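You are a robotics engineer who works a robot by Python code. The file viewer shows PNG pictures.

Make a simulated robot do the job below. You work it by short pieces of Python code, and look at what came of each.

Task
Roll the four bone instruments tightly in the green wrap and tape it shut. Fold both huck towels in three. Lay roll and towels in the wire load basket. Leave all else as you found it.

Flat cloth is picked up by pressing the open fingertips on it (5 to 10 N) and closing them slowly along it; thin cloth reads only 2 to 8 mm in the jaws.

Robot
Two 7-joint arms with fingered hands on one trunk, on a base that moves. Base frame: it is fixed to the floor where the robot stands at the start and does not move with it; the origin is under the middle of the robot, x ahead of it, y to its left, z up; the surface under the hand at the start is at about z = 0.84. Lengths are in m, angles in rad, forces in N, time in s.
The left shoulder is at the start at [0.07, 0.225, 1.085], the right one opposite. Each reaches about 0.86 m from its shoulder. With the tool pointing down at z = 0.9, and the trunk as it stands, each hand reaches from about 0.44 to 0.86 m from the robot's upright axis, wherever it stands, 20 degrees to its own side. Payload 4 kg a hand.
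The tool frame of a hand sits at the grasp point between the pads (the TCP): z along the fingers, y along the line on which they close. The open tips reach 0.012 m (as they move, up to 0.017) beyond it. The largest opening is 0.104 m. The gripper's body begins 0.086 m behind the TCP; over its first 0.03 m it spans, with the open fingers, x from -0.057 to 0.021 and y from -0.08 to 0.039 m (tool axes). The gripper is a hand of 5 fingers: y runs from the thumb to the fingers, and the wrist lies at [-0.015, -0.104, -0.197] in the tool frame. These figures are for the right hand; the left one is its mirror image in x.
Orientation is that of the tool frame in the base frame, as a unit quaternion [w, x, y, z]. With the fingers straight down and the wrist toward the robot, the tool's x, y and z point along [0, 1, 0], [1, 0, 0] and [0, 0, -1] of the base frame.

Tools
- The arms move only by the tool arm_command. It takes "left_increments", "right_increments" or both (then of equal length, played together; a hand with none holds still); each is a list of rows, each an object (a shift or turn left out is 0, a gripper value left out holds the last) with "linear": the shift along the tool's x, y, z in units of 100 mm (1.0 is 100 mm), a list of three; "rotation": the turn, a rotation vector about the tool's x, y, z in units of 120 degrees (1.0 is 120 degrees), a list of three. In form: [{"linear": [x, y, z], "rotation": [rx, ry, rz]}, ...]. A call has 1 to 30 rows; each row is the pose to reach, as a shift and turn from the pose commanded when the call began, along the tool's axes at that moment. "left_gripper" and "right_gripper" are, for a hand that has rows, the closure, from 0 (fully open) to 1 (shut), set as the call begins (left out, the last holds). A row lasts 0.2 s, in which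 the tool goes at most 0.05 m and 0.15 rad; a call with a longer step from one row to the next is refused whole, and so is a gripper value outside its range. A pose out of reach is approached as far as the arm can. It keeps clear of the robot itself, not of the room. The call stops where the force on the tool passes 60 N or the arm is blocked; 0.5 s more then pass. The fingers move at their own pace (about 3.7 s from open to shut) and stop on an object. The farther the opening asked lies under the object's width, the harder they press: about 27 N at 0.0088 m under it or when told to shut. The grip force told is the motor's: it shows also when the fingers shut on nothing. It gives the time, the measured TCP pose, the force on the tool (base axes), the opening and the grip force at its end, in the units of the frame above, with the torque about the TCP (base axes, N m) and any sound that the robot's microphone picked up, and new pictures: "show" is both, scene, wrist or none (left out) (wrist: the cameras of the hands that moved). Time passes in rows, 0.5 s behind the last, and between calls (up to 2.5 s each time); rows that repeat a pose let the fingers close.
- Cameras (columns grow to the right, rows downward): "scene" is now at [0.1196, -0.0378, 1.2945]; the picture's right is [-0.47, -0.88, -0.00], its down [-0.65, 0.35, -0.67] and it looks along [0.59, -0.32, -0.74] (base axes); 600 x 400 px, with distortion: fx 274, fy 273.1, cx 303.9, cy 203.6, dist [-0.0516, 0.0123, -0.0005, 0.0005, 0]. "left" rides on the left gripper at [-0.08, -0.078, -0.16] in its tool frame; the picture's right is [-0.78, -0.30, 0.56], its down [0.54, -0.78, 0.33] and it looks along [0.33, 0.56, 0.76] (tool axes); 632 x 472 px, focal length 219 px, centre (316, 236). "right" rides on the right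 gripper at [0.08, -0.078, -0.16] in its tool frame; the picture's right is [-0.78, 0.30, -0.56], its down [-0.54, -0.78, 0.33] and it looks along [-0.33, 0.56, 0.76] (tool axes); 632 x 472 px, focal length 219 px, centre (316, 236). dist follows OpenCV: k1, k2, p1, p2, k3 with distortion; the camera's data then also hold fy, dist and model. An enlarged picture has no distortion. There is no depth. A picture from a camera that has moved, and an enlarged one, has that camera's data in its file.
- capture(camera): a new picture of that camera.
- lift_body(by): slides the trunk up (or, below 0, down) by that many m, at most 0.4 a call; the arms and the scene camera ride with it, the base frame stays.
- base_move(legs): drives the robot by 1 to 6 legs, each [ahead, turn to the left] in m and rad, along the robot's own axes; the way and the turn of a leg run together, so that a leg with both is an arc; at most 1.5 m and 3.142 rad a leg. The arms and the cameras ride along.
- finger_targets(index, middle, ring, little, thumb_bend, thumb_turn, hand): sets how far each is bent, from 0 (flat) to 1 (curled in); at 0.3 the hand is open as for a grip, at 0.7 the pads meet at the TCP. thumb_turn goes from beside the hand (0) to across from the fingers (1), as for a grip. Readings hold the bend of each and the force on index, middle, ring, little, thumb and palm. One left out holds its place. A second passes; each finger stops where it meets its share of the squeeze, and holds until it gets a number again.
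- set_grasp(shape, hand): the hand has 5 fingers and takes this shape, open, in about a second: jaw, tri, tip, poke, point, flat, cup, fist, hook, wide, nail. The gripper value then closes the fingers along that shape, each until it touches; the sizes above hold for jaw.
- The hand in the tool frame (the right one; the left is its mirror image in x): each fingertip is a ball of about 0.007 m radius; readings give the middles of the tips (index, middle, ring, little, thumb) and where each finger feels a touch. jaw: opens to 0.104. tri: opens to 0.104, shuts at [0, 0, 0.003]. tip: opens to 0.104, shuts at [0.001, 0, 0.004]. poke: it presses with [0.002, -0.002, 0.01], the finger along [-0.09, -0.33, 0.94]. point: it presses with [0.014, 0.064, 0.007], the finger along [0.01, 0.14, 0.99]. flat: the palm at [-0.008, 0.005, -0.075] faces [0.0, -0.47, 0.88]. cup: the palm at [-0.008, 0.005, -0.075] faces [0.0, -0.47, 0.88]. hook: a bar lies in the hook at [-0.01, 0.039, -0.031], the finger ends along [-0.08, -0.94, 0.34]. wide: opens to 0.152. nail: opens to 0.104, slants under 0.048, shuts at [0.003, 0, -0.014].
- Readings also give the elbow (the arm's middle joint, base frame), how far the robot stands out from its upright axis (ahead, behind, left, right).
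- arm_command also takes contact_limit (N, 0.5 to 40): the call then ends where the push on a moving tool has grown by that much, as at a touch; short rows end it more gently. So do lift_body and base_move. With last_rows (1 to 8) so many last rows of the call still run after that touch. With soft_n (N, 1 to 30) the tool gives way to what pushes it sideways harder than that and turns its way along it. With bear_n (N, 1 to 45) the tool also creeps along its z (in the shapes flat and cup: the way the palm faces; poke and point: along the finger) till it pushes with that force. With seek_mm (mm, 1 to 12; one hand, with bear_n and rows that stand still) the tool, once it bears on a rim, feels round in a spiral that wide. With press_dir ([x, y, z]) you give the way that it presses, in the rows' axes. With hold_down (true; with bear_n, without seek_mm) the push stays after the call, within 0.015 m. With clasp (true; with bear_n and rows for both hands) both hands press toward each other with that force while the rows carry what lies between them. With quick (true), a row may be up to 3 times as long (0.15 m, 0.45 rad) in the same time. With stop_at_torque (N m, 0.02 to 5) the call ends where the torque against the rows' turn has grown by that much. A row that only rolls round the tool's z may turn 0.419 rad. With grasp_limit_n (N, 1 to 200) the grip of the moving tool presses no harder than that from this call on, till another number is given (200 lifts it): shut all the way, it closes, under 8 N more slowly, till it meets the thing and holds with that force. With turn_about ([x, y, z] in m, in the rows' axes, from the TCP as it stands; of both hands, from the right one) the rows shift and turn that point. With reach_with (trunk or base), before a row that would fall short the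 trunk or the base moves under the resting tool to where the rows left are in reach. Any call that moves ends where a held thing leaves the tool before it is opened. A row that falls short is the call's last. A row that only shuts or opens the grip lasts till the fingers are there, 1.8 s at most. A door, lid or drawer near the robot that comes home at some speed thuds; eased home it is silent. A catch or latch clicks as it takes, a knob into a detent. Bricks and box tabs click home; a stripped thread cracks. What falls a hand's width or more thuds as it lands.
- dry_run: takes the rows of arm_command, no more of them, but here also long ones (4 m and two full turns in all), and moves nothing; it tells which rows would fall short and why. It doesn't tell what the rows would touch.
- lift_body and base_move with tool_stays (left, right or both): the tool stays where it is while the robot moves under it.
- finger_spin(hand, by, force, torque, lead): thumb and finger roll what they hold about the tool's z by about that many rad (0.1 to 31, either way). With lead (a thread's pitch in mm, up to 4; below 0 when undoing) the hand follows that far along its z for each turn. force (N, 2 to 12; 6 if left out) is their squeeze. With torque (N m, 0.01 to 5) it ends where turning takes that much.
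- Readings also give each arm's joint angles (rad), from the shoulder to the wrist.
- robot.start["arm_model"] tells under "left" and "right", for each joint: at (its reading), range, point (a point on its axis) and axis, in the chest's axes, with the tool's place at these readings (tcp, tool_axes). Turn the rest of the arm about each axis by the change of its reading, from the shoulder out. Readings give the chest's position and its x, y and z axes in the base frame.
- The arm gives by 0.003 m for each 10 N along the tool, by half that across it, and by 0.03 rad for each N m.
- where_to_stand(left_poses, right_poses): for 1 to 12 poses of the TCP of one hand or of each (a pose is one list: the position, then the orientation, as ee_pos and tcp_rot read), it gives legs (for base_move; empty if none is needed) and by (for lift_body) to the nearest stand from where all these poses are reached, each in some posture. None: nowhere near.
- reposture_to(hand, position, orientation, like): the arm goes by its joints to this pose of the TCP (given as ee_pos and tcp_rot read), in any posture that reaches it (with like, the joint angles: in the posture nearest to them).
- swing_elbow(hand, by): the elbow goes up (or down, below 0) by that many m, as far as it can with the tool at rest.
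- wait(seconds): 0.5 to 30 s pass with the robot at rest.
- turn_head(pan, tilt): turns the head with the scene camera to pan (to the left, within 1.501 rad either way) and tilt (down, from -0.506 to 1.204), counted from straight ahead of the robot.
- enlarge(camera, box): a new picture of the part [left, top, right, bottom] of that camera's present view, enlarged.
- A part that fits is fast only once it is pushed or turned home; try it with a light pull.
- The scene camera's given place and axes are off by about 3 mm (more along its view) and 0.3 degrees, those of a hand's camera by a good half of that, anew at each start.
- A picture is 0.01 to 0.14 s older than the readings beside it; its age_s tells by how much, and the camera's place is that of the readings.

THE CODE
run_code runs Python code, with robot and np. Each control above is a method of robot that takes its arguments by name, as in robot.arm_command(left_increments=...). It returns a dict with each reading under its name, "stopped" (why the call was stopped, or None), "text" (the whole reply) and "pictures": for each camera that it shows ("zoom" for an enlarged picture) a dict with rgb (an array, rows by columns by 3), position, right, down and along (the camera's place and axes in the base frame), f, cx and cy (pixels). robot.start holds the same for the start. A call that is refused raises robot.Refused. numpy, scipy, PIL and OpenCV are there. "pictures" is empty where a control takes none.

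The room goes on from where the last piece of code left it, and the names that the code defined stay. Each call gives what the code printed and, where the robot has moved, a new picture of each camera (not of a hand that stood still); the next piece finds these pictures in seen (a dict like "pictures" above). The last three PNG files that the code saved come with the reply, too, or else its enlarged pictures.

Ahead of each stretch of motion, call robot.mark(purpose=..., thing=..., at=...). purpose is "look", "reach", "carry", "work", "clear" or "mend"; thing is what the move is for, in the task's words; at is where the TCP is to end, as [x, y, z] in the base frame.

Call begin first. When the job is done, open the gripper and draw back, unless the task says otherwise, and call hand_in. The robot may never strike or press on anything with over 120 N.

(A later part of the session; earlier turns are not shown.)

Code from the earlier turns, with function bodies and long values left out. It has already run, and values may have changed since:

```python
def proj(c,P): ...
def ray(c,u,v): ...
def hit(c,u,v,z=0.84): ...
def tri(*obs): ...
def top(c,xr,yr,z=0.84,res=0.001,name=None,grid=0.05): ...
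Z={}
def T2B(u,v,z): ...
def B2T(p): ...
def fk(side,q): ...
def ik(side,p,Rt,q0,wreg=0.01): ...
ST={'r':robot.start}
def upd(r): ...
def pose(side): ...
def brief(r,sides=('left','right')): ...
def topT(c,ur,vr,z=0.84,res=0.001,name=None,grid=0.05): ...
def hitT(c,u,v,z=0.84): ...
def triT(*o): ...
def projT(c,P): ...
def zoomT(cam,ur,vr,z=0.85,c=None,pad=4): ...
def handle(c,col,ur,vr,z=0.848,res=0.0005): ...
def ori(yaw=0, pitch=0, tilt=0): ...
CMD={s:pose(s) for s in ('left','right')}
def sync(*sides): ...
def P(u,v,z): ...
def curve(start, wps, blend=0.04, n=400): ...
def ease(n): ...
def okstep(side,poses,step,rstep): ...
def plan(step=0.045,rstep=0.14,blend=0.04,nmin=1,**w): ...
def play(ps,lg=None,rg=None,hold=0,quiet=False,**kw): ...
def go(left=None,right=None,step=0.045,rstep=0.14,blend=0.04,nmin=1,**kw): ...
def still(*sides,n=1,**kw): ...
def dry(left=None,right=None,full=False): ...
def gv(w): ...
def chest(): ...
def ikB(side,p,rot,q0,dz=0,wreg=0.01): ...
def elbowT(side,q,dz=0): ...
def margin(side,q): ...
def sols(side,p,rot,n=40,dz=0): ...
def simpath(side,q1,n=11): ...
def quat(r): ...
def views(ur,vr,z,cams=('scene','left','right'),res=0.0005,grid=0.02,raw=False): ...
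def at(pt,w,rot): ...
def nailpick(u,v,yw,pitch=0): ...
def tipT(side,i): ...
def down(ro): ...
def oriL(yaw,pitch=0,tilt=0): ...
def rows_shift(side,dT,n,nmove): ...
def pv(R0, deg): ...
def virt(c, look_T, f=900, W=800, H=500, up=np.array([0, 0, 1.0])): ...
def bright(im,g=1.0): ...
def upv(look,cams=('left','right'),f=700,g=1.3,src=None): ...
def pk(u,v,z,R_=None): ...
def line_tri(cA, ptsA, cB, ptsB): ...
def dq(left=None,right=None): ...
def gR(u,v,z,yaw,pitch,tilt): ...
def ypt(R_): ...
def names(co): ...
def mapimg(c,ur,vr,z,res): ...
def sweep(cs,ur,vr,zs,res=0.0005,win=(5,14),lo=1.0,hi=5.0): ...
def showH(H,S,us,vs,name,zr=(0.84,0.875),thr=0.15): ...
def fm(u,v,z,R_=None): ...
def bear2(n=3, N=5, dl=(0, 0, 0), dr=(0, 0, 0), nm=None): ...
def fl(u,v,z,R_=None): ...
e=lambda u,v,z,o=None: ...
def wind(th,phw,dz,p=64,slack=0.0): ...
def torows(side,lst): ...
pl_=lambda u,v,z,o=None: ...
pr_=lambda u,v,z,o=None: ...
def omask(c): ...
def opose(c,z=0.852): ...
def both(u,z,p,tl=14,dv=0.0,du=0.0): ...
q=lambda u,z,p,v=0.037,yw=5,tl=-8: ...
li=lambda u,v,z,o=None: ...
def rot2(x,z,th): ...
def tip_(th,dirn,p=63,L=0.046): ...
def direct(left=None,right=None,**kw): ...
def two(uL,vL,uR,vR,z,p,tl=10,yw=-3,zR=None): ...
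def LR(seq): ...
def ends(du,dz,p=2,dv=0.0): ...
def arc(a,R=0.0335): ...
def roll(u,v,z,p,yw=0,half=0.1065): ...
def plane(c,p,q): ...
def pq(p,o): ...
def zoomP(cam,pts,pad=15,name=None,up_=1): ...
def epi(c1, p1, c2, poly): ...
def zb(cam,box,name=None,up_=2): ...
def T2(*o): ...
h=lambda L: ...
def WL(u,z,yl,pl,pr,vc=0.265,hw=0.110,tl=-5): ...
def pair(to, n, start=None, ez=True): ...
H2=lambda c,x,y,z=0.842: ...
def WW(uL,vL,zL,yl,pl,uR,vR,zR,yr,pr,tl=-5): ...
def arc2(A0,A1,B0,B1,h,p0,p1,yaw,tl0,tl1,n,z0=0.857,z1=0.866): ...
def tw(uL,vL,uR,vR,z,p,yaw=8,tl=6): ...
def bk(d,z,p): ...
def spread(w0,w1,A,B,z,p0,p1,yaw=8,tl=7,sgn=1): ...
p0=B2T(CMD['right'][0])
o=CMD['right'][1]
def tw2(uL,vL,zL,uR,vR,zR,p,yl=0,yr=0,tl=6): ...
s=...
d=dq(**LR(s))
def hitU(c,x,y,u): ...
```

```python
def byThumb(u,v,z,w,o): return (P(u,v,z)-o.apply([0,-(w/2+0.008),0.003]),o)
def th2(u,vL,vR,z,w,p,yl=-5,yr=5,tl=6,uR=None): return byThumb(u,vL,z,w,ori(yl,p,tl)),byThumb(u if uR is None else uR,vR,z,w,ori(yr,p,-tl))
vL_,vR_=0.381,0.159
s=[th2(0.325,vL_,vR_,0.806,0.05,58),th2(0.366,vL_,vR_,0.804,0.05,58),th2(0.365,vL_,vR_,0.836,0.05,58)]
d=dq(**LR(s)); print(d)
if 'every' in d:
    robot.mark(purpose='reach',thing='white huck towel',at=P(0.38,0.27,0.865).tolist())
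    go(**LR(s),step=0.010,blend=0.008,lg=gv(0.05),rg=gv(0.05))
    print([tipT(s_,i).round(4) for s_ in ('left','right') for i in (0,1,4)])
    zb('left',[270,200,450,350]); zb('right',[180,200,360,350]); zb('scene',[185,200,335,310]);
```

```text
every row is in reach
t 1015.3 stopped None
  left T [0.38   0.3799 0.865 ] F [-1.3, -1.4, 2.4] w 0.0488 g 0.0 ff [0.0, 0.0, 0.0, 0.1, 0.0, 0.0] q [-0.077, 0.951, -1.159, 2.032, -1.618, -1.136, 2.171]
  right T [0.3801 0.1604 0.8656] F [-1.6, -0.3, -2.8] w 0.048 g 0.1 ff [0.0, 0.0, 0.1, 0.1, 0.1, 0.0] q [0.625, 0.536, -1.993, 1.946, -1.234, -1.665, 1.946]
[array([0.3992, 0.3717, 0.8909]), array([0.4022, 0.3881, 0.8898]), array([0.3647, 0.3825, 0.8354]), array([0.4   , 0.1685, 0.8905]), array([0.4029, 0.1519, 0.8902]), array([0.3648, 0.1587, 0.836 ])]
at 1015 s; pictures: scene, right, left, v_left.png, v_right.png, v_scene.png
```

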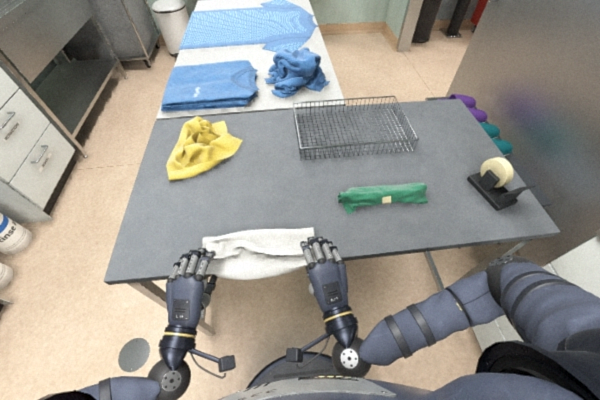

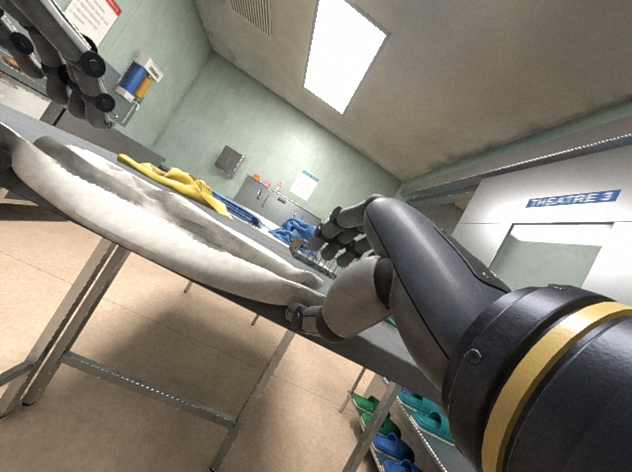

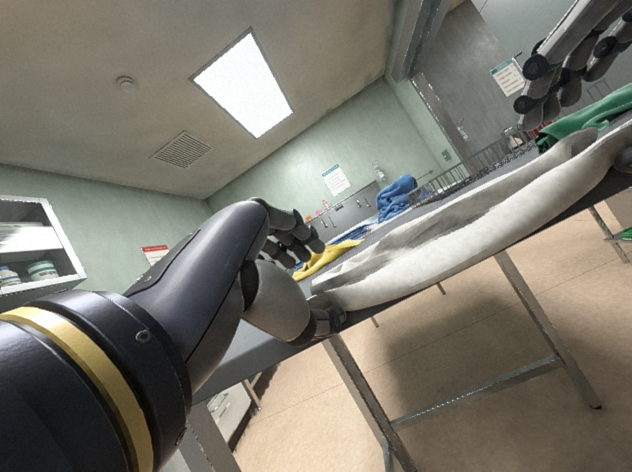

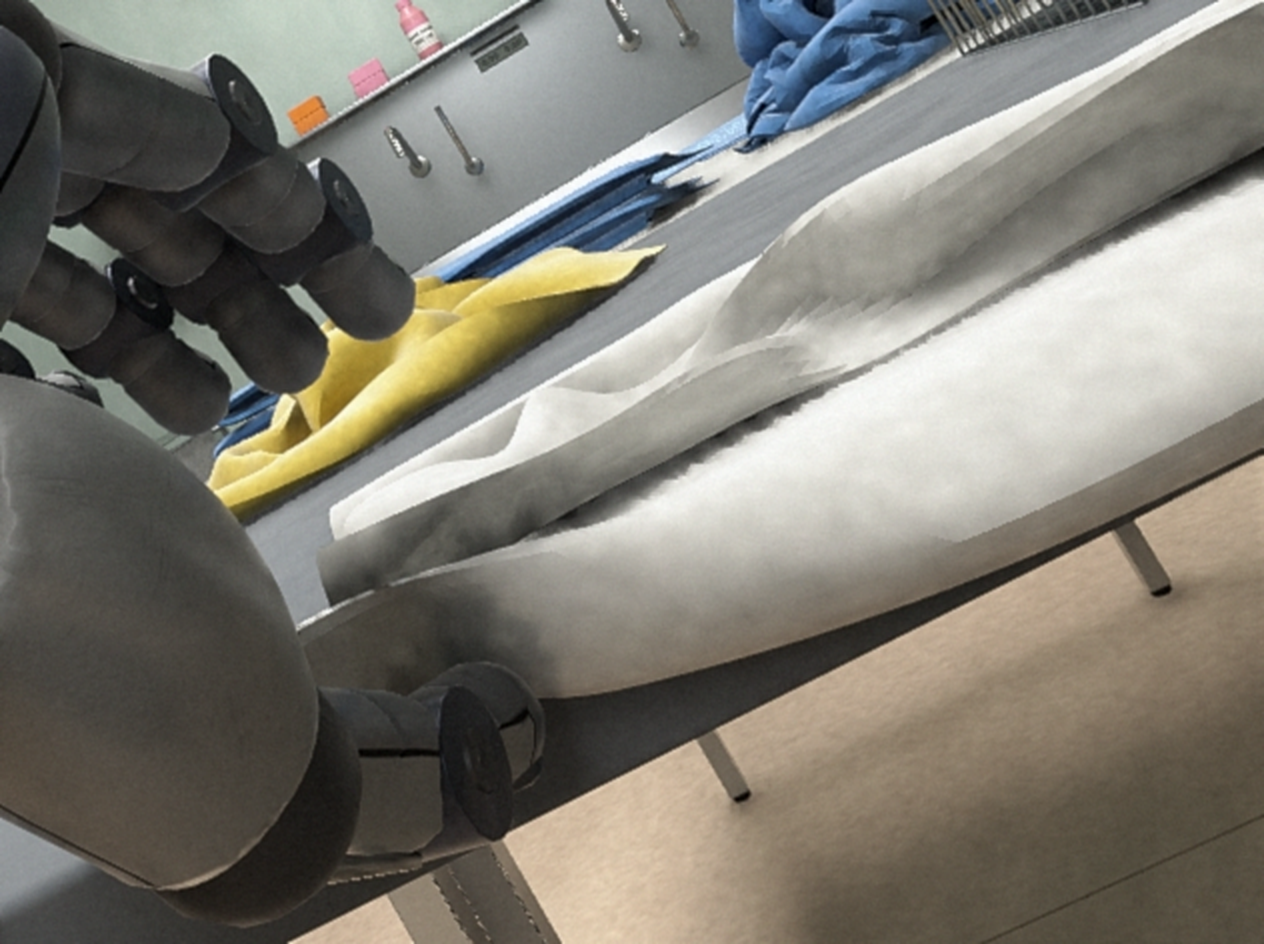

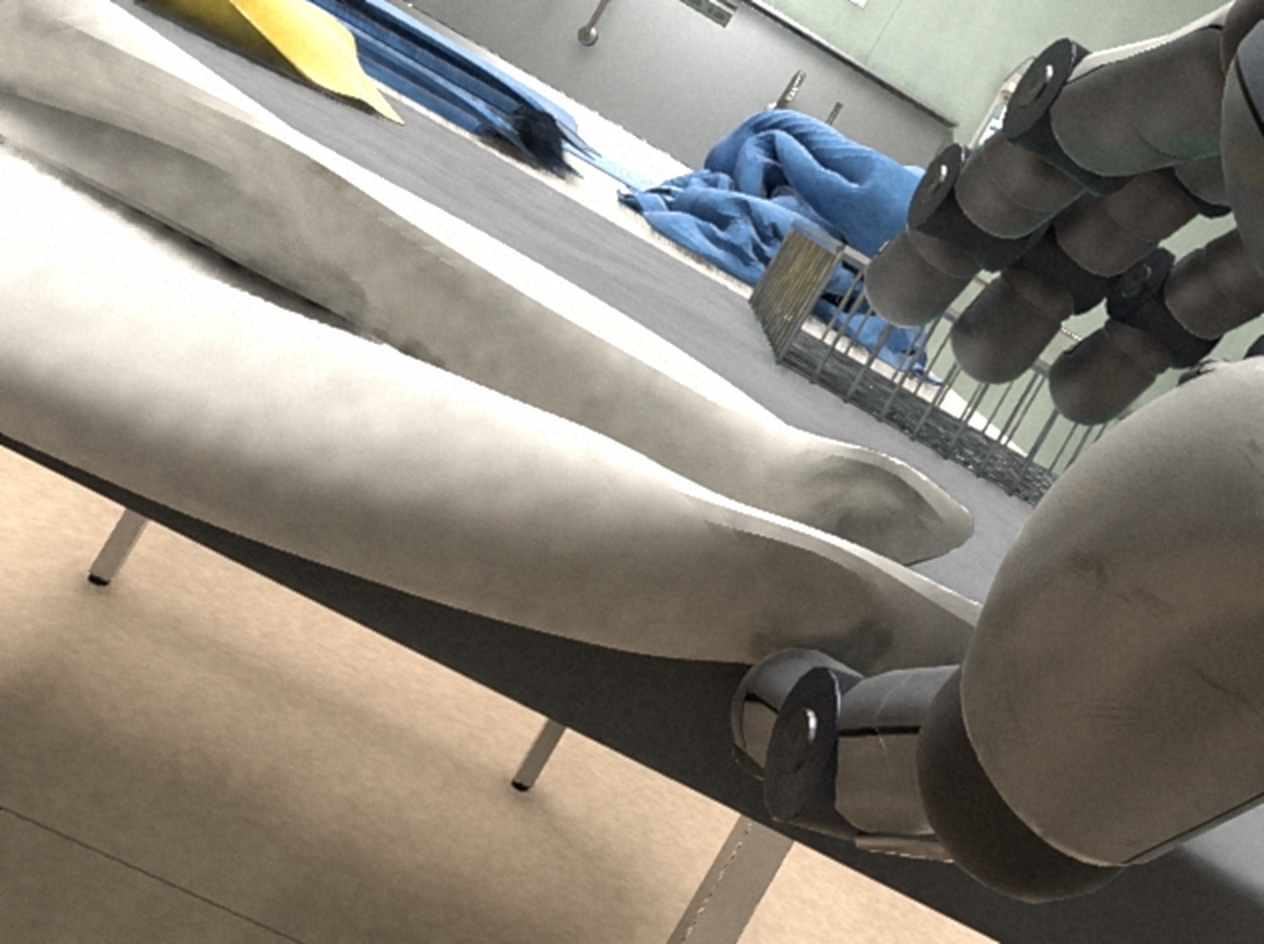

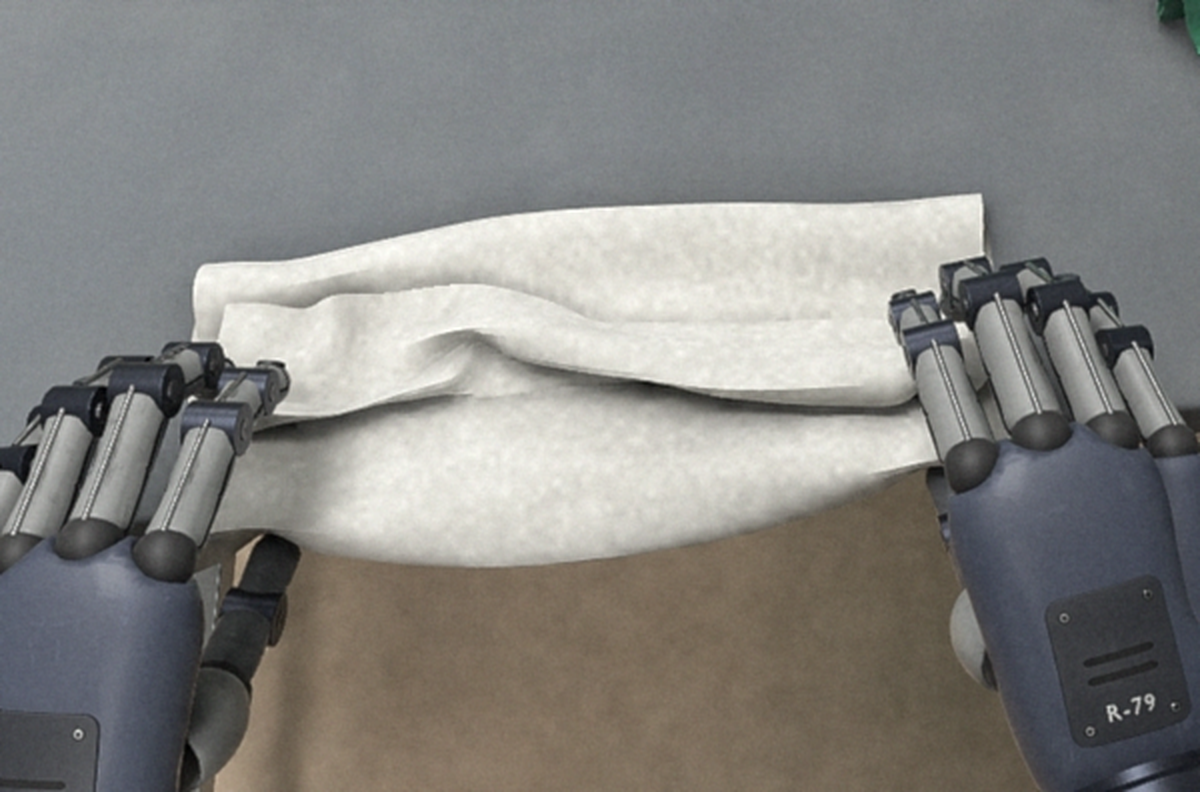

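```python
n=9
s=[th2(0.365+0.002*k/n,vL_,vR_,0.836+0.005*k/n,0.05*(1-k/n),58) for k in range(1,n+1)]
s+=[s[-1]]*2
robot.mark(purpose='reach',thing='white huck towel',at=P(0.37,0.27,0.849).tolist())
direct(**LR(s),lg=1.0,rg=1.0,grasp_limit_n=22)
zb('left',[270,200,450,350]); zb('right',[180,200,360,350]); zb('scene',[185,200,335,310]);
```

```text
t 1018.0 stopped None
  left T [0.3684 0.3808 0.8506] F [-1.1, 0.0, 4.3] w 0.0 g 22.1 ff [0.0, 0.0, 0.0, 0.1, 0.1, 0.1] q [-0.099, 0.927, -1.175, 1.981, -1.67, -1.175, 2.208]
  right T [0.3682 0.1586 0.8499] F [-1.0, -1.0, 3.0] w 0.0 g 22.0 ff [0.0, 0.0, 0.1, 0.1, 0.0, 0.1] q [0.597, 0.518, -2.021, 1.894, -1.267, -1.693, 1.979]
at 1018 s; pictures: scene, right, left, v_left.png, v_right.png, v_scene.png
```

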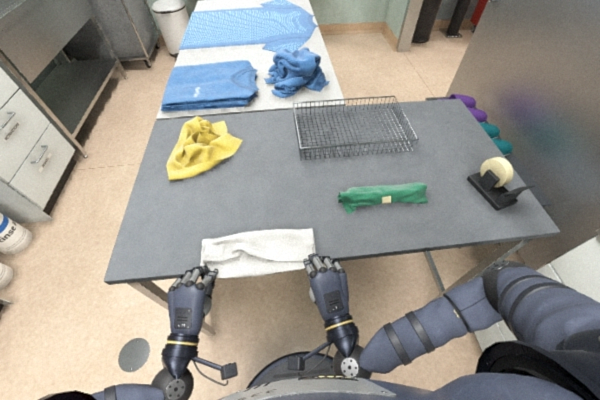

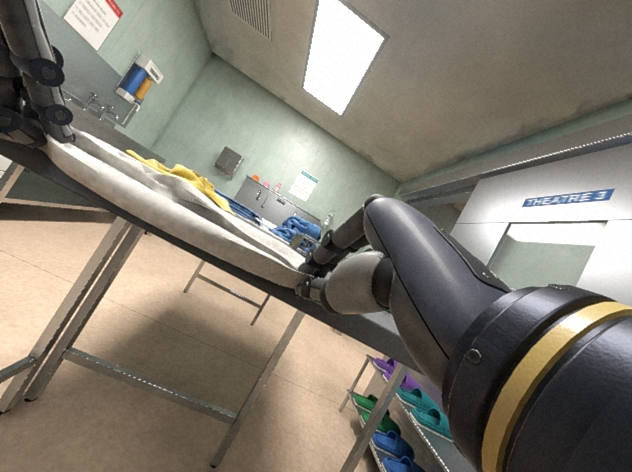

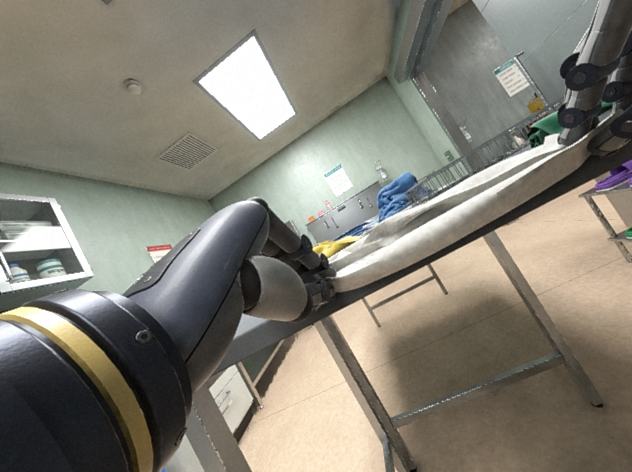

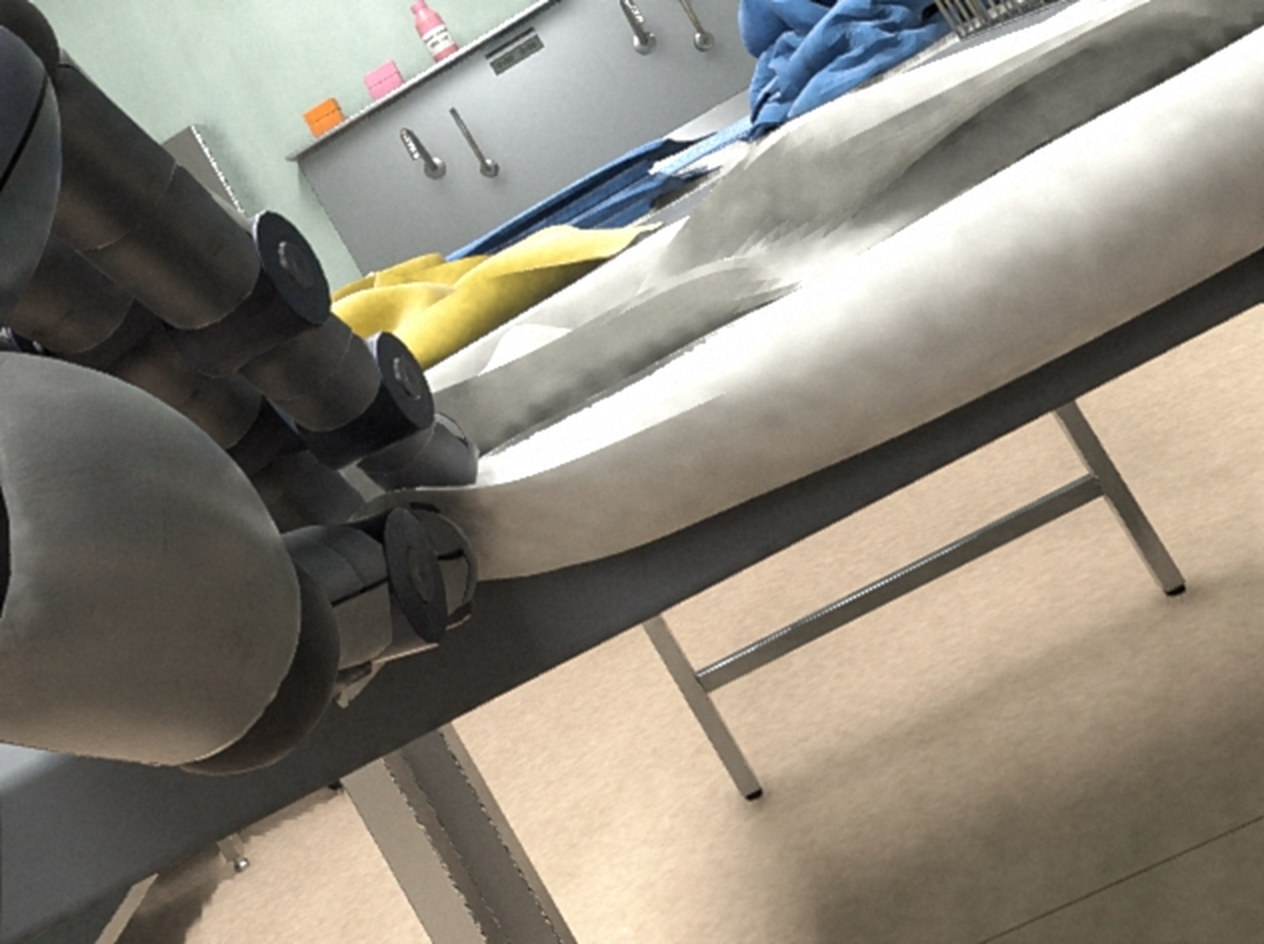

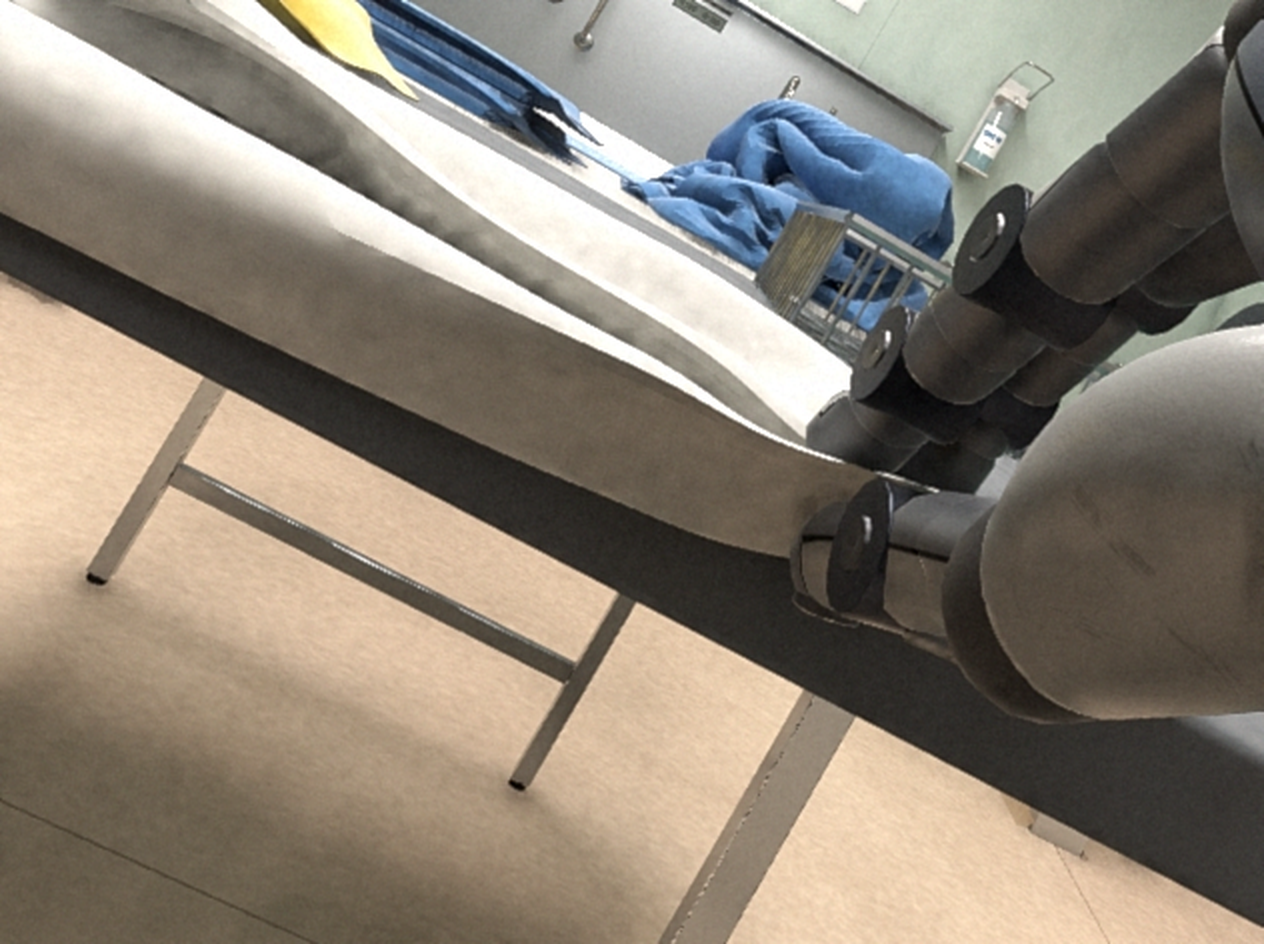

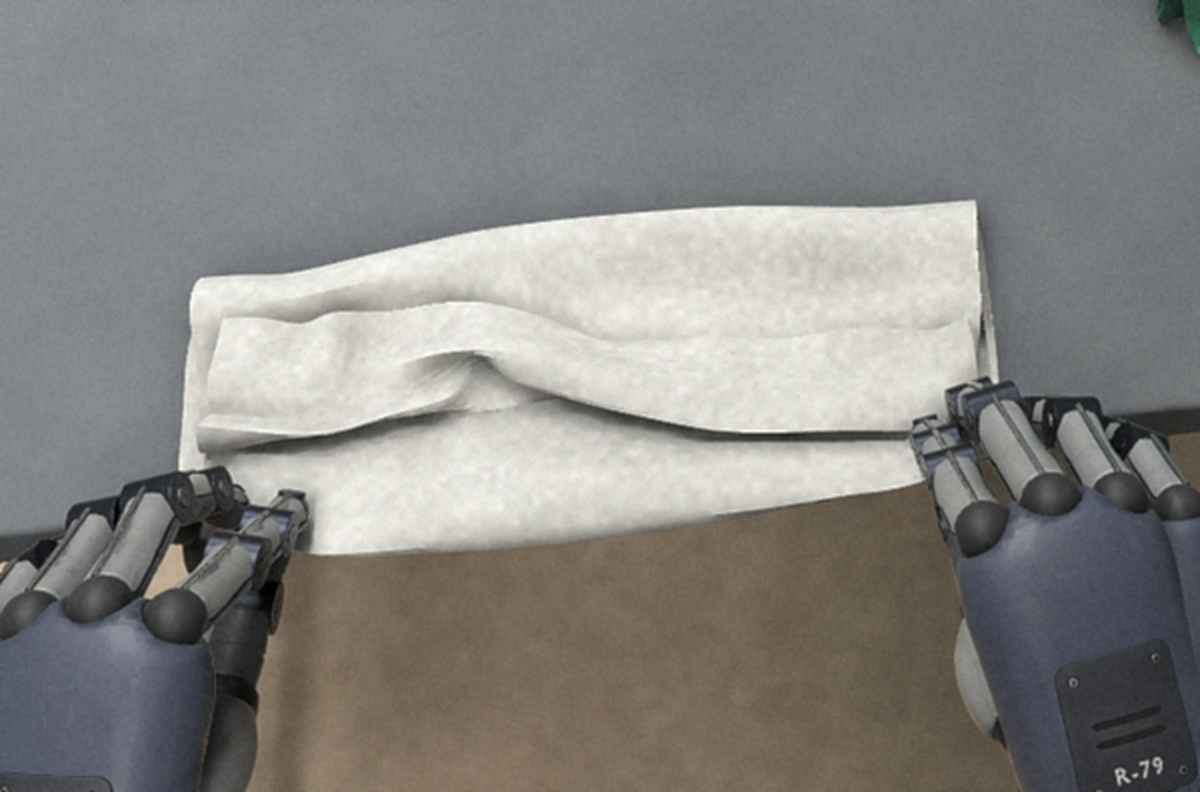

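```python
def tq(u,z,p,vL=0.381,vR=0.159,yw=3,tl=6,du=0): return (P(u+du,vL,z),ori(-yw,p,tl)),(P(u-du,vR,z),ori(yw,p,-tl))
s=[tq(0.378,0.885,56),tq(0.45,0.98,45),tq(0.54,1.14,32)]
d=dq(**LR(s)); print(d)
if 'every' in d:
    robot.mark(purpose='mend',thing='white huck towel',at=P(0.54,0.27,1.14).tolist())
    go(**LR(s),step=0.025)
    zb('scene',[150,80,350,250]); zb('left',[300,200,632,472]); zb('right',[0,200,332,472]);
```

```text
every row is in reach
t 1022.6 stopped None
  left T [0.5413 0.3832 1.1382] F [-1.0, 0.6, 1.5] w 0.0 g 22.1 ff [0.0, 0.0, 0.0, 0.1, 0.1, 0.1] q [0.899, 0.974, -0.77, 2.353, 0.436, -1.295, 1.096]
  right T [0.5417 0.1603 1.1385] F [-2.3, 1.0, -1.8] w 0.0 g 21.8 ff [0.0, 0.0, 0.0, 0.0, 0.0, 0.1] q [1.285, 0.562, -1.243, 2.224, 0.291, -1.564, 1.361]
at 1023 s; pictures: scene, right, left, v_scene.png, v_left.png, v_right.png
```

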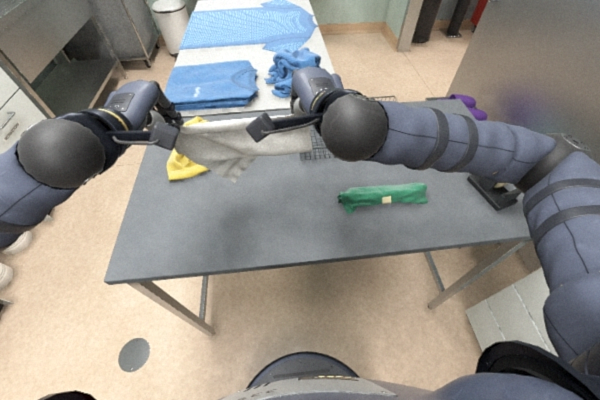

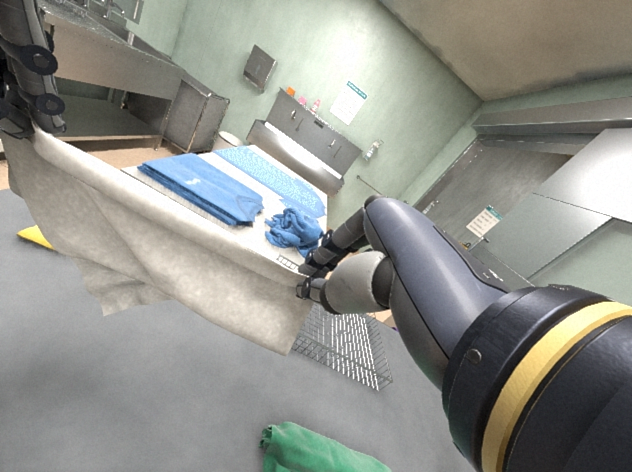

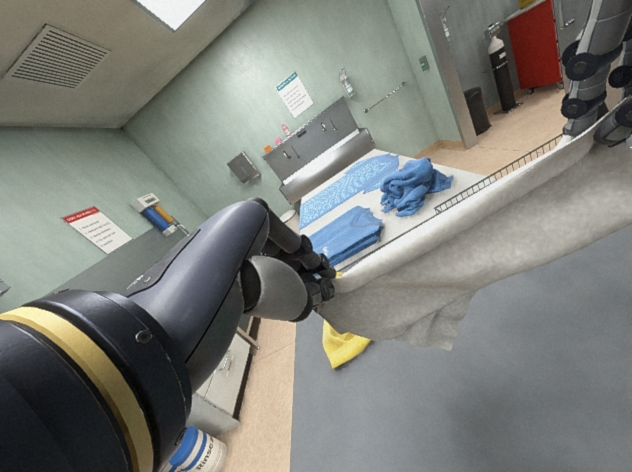

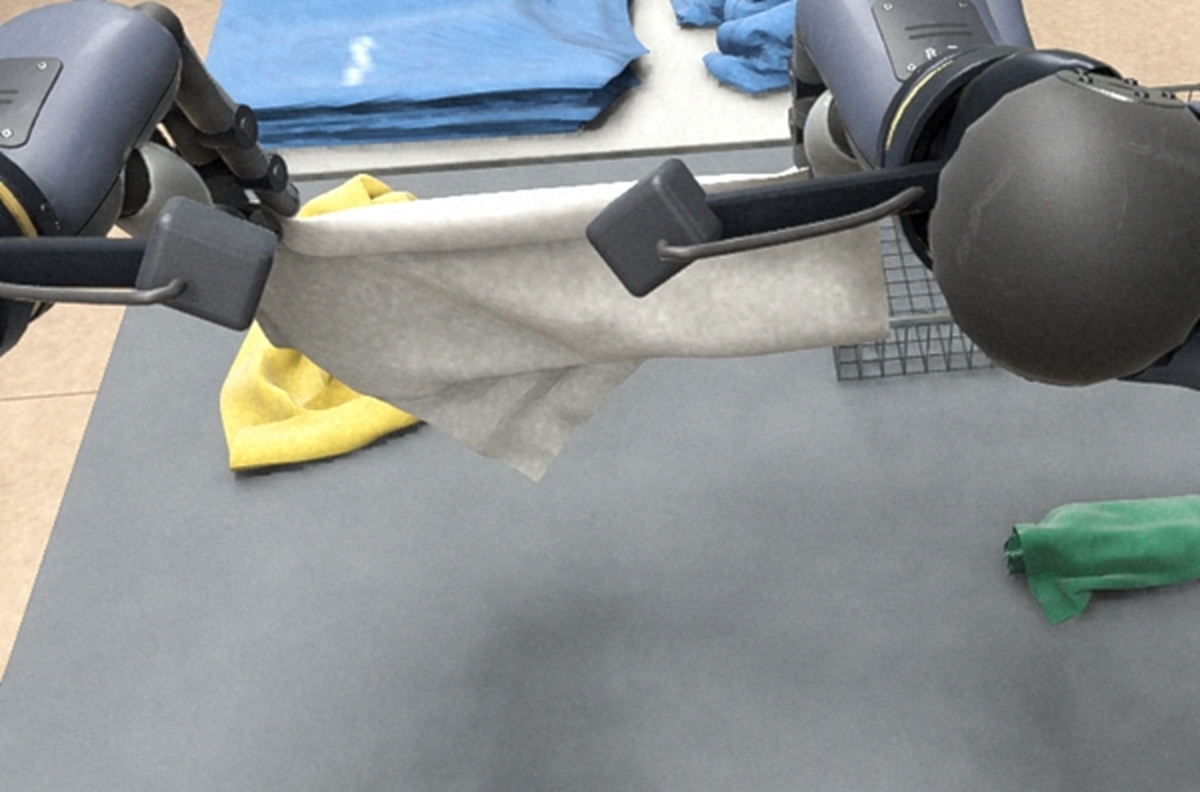

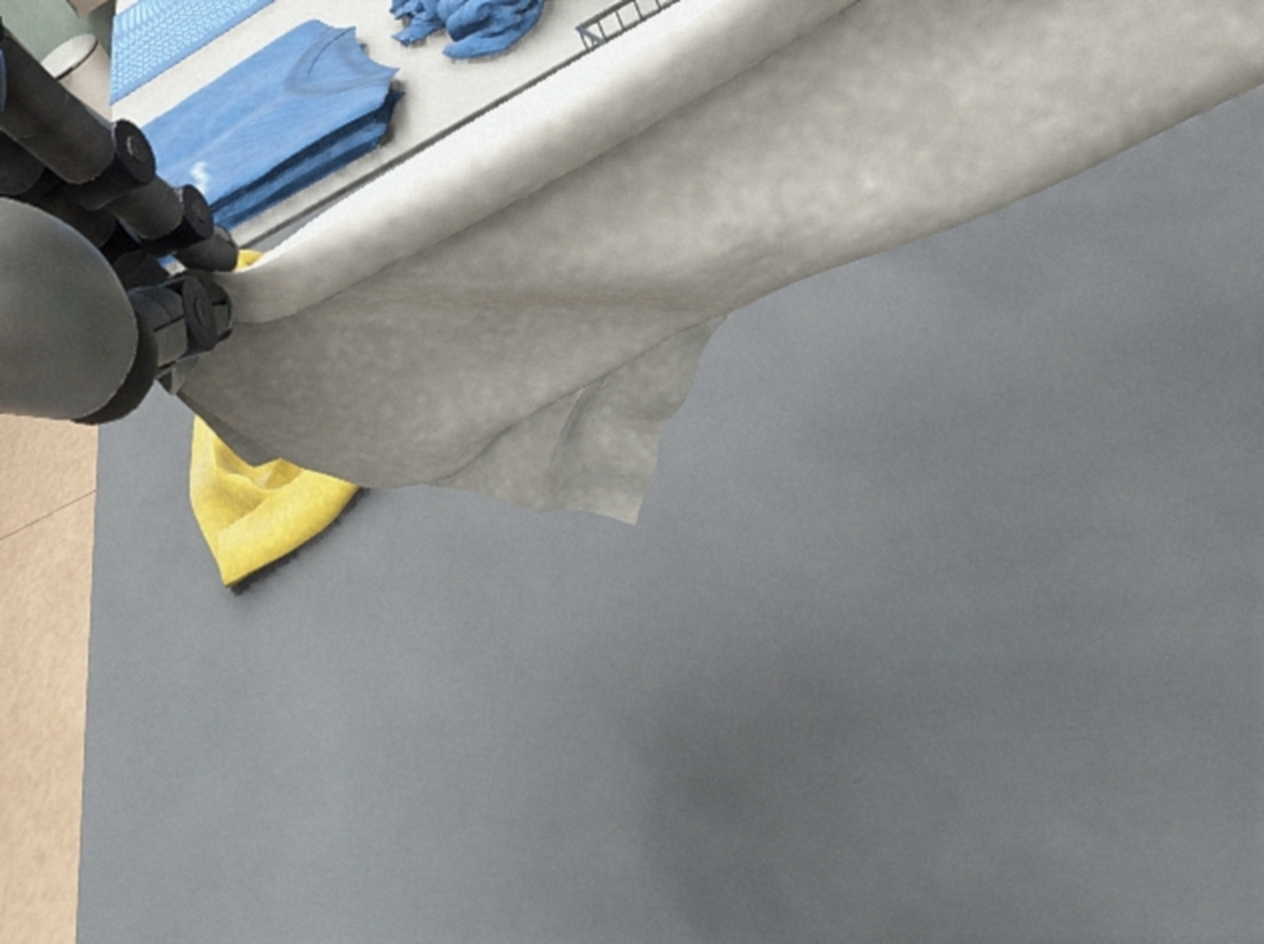

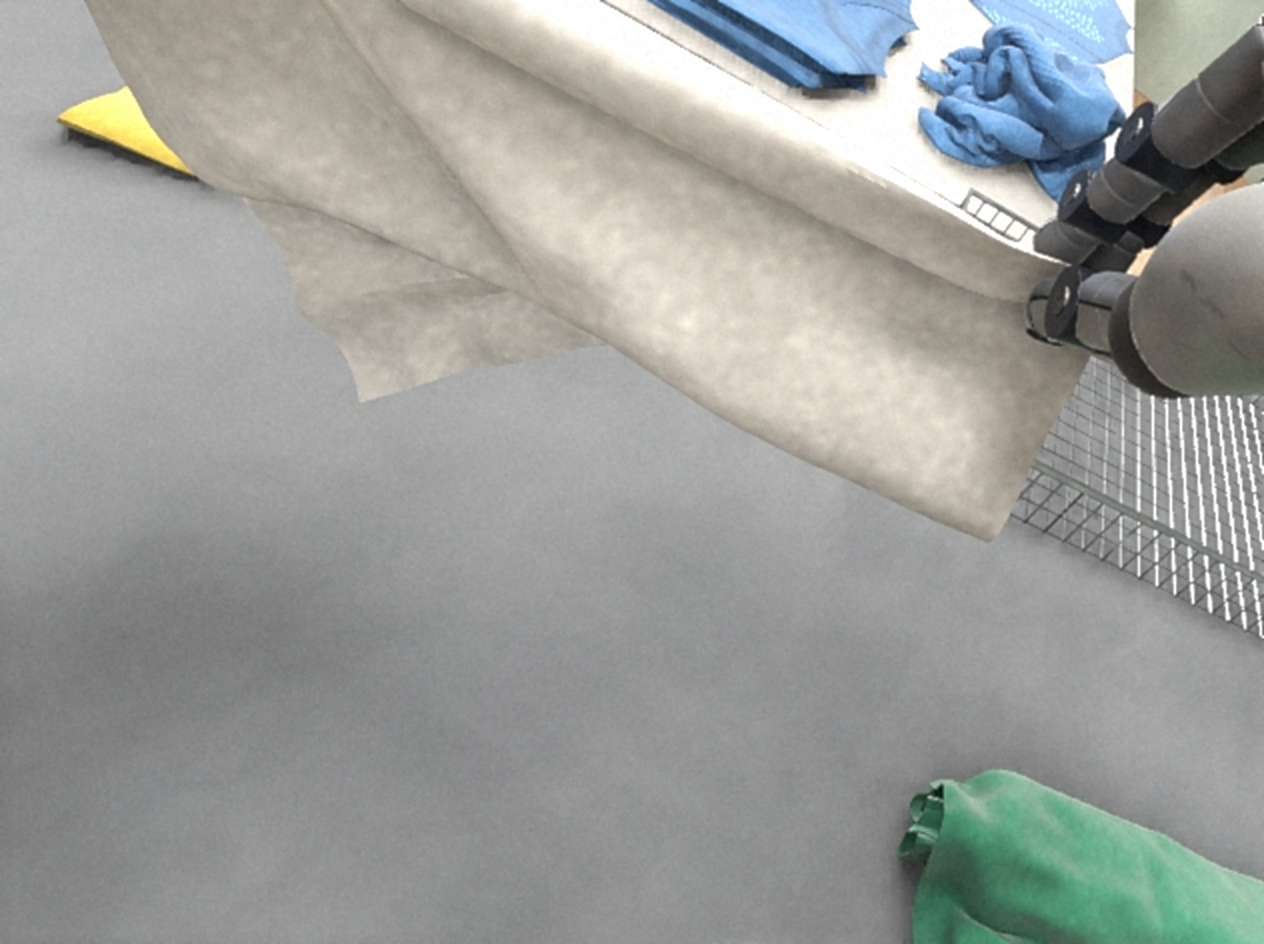

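```python
zb('left',[540,90,632,170]); zb('right',[265,240,355,320]); zb('scene',[265,95,325,135]);
print(ST['r']['right_bend'],ST['r']['right_fingertips'],ST['r']['right_finger forces'])
```

```text
[0.7, 0.68, 0.72, 0.72, 0.7, 1.0] [[0.0043, 0.0043, 0.0035], [-0.009, 0.0062, 0.0067], [-0.0278, -0.0002, 0.0007], [-0.0426, 0.0013, -0.0128], [-0.0012, -0.0112, 0.0047]] [0.0, 0.0, 0.0, 0.0, 0.0, 0.1]
at 1023 s; pictures: v_left.png, v_right.png, v_scene.png
```

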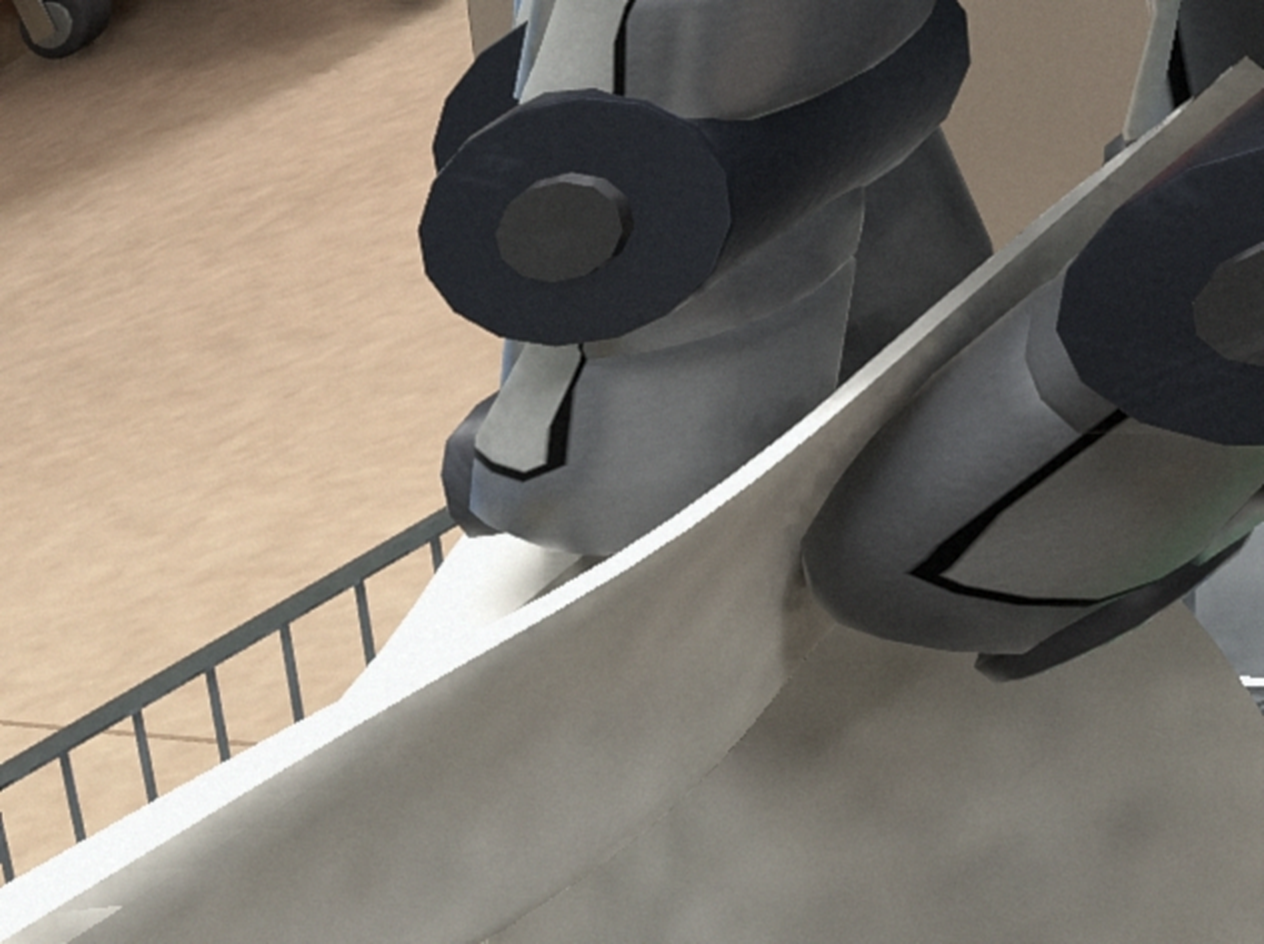

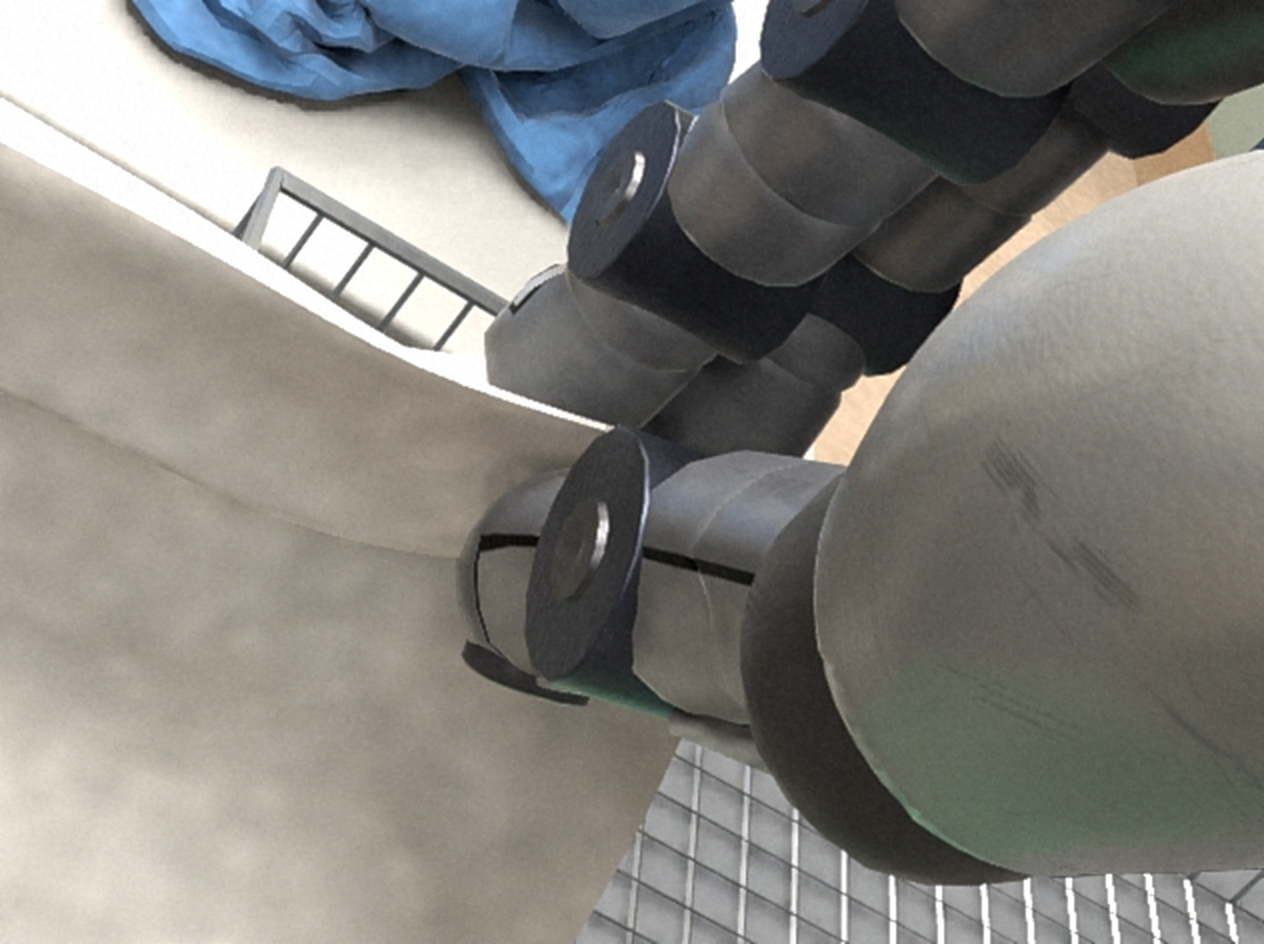

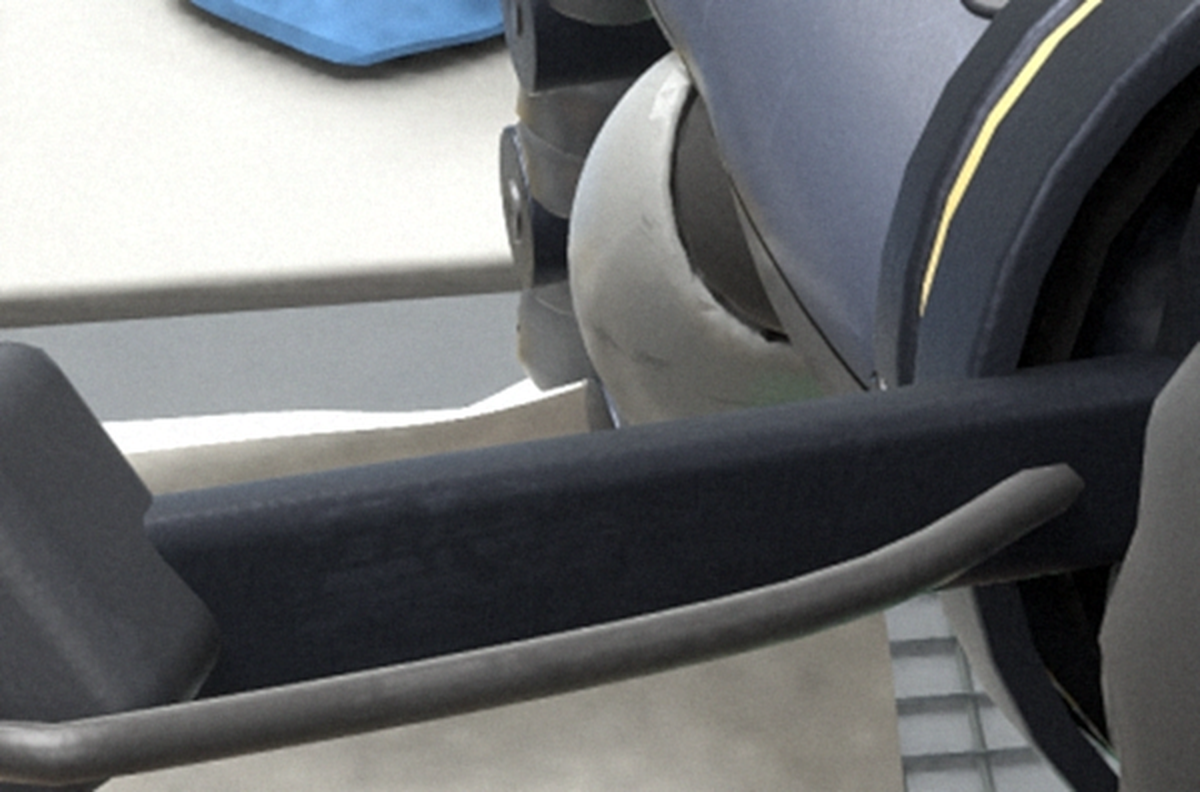

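```python
robot.mark(purpose='mend',thing='white huck towel',at=CMD['right'][0].tolist())
r=upd(robot.finger_targets(hand='right',middle=0.56,ring=0.56,little=0.6)); brief(r,['right'])
print(r['right_bend'],r['right_fingertips'])
zb('scene',[150,80,350,250]); zb('left',[300,90,632,400]);
```

```text
t 1023.9 stopped None
  right T [0.5418 0.1605 1.1385] F [-2.2, 1.7, -1.9] w 0.0 g 0.1 ff [0.0, 0.0, 0.0, 0.0, 0.1, 0.1] q [1.285, 0.562, -1.243, 2.224, 0.291, -1.564, 1.361]
[0.65, 0.55, 0.6, 0.6, 0.7, 1.0] [[0.006, 0.0091, 0.0066], [-0.0115, 0.0259, 0.0053], [-0.0274, 0.0214, -0.0002], [-0.0418, 0.0224, -0.012], [-0.0061, 0.0027, 0.0001]]
at 1025 s; pictures: scene, v_scene.png, v_left.png
```

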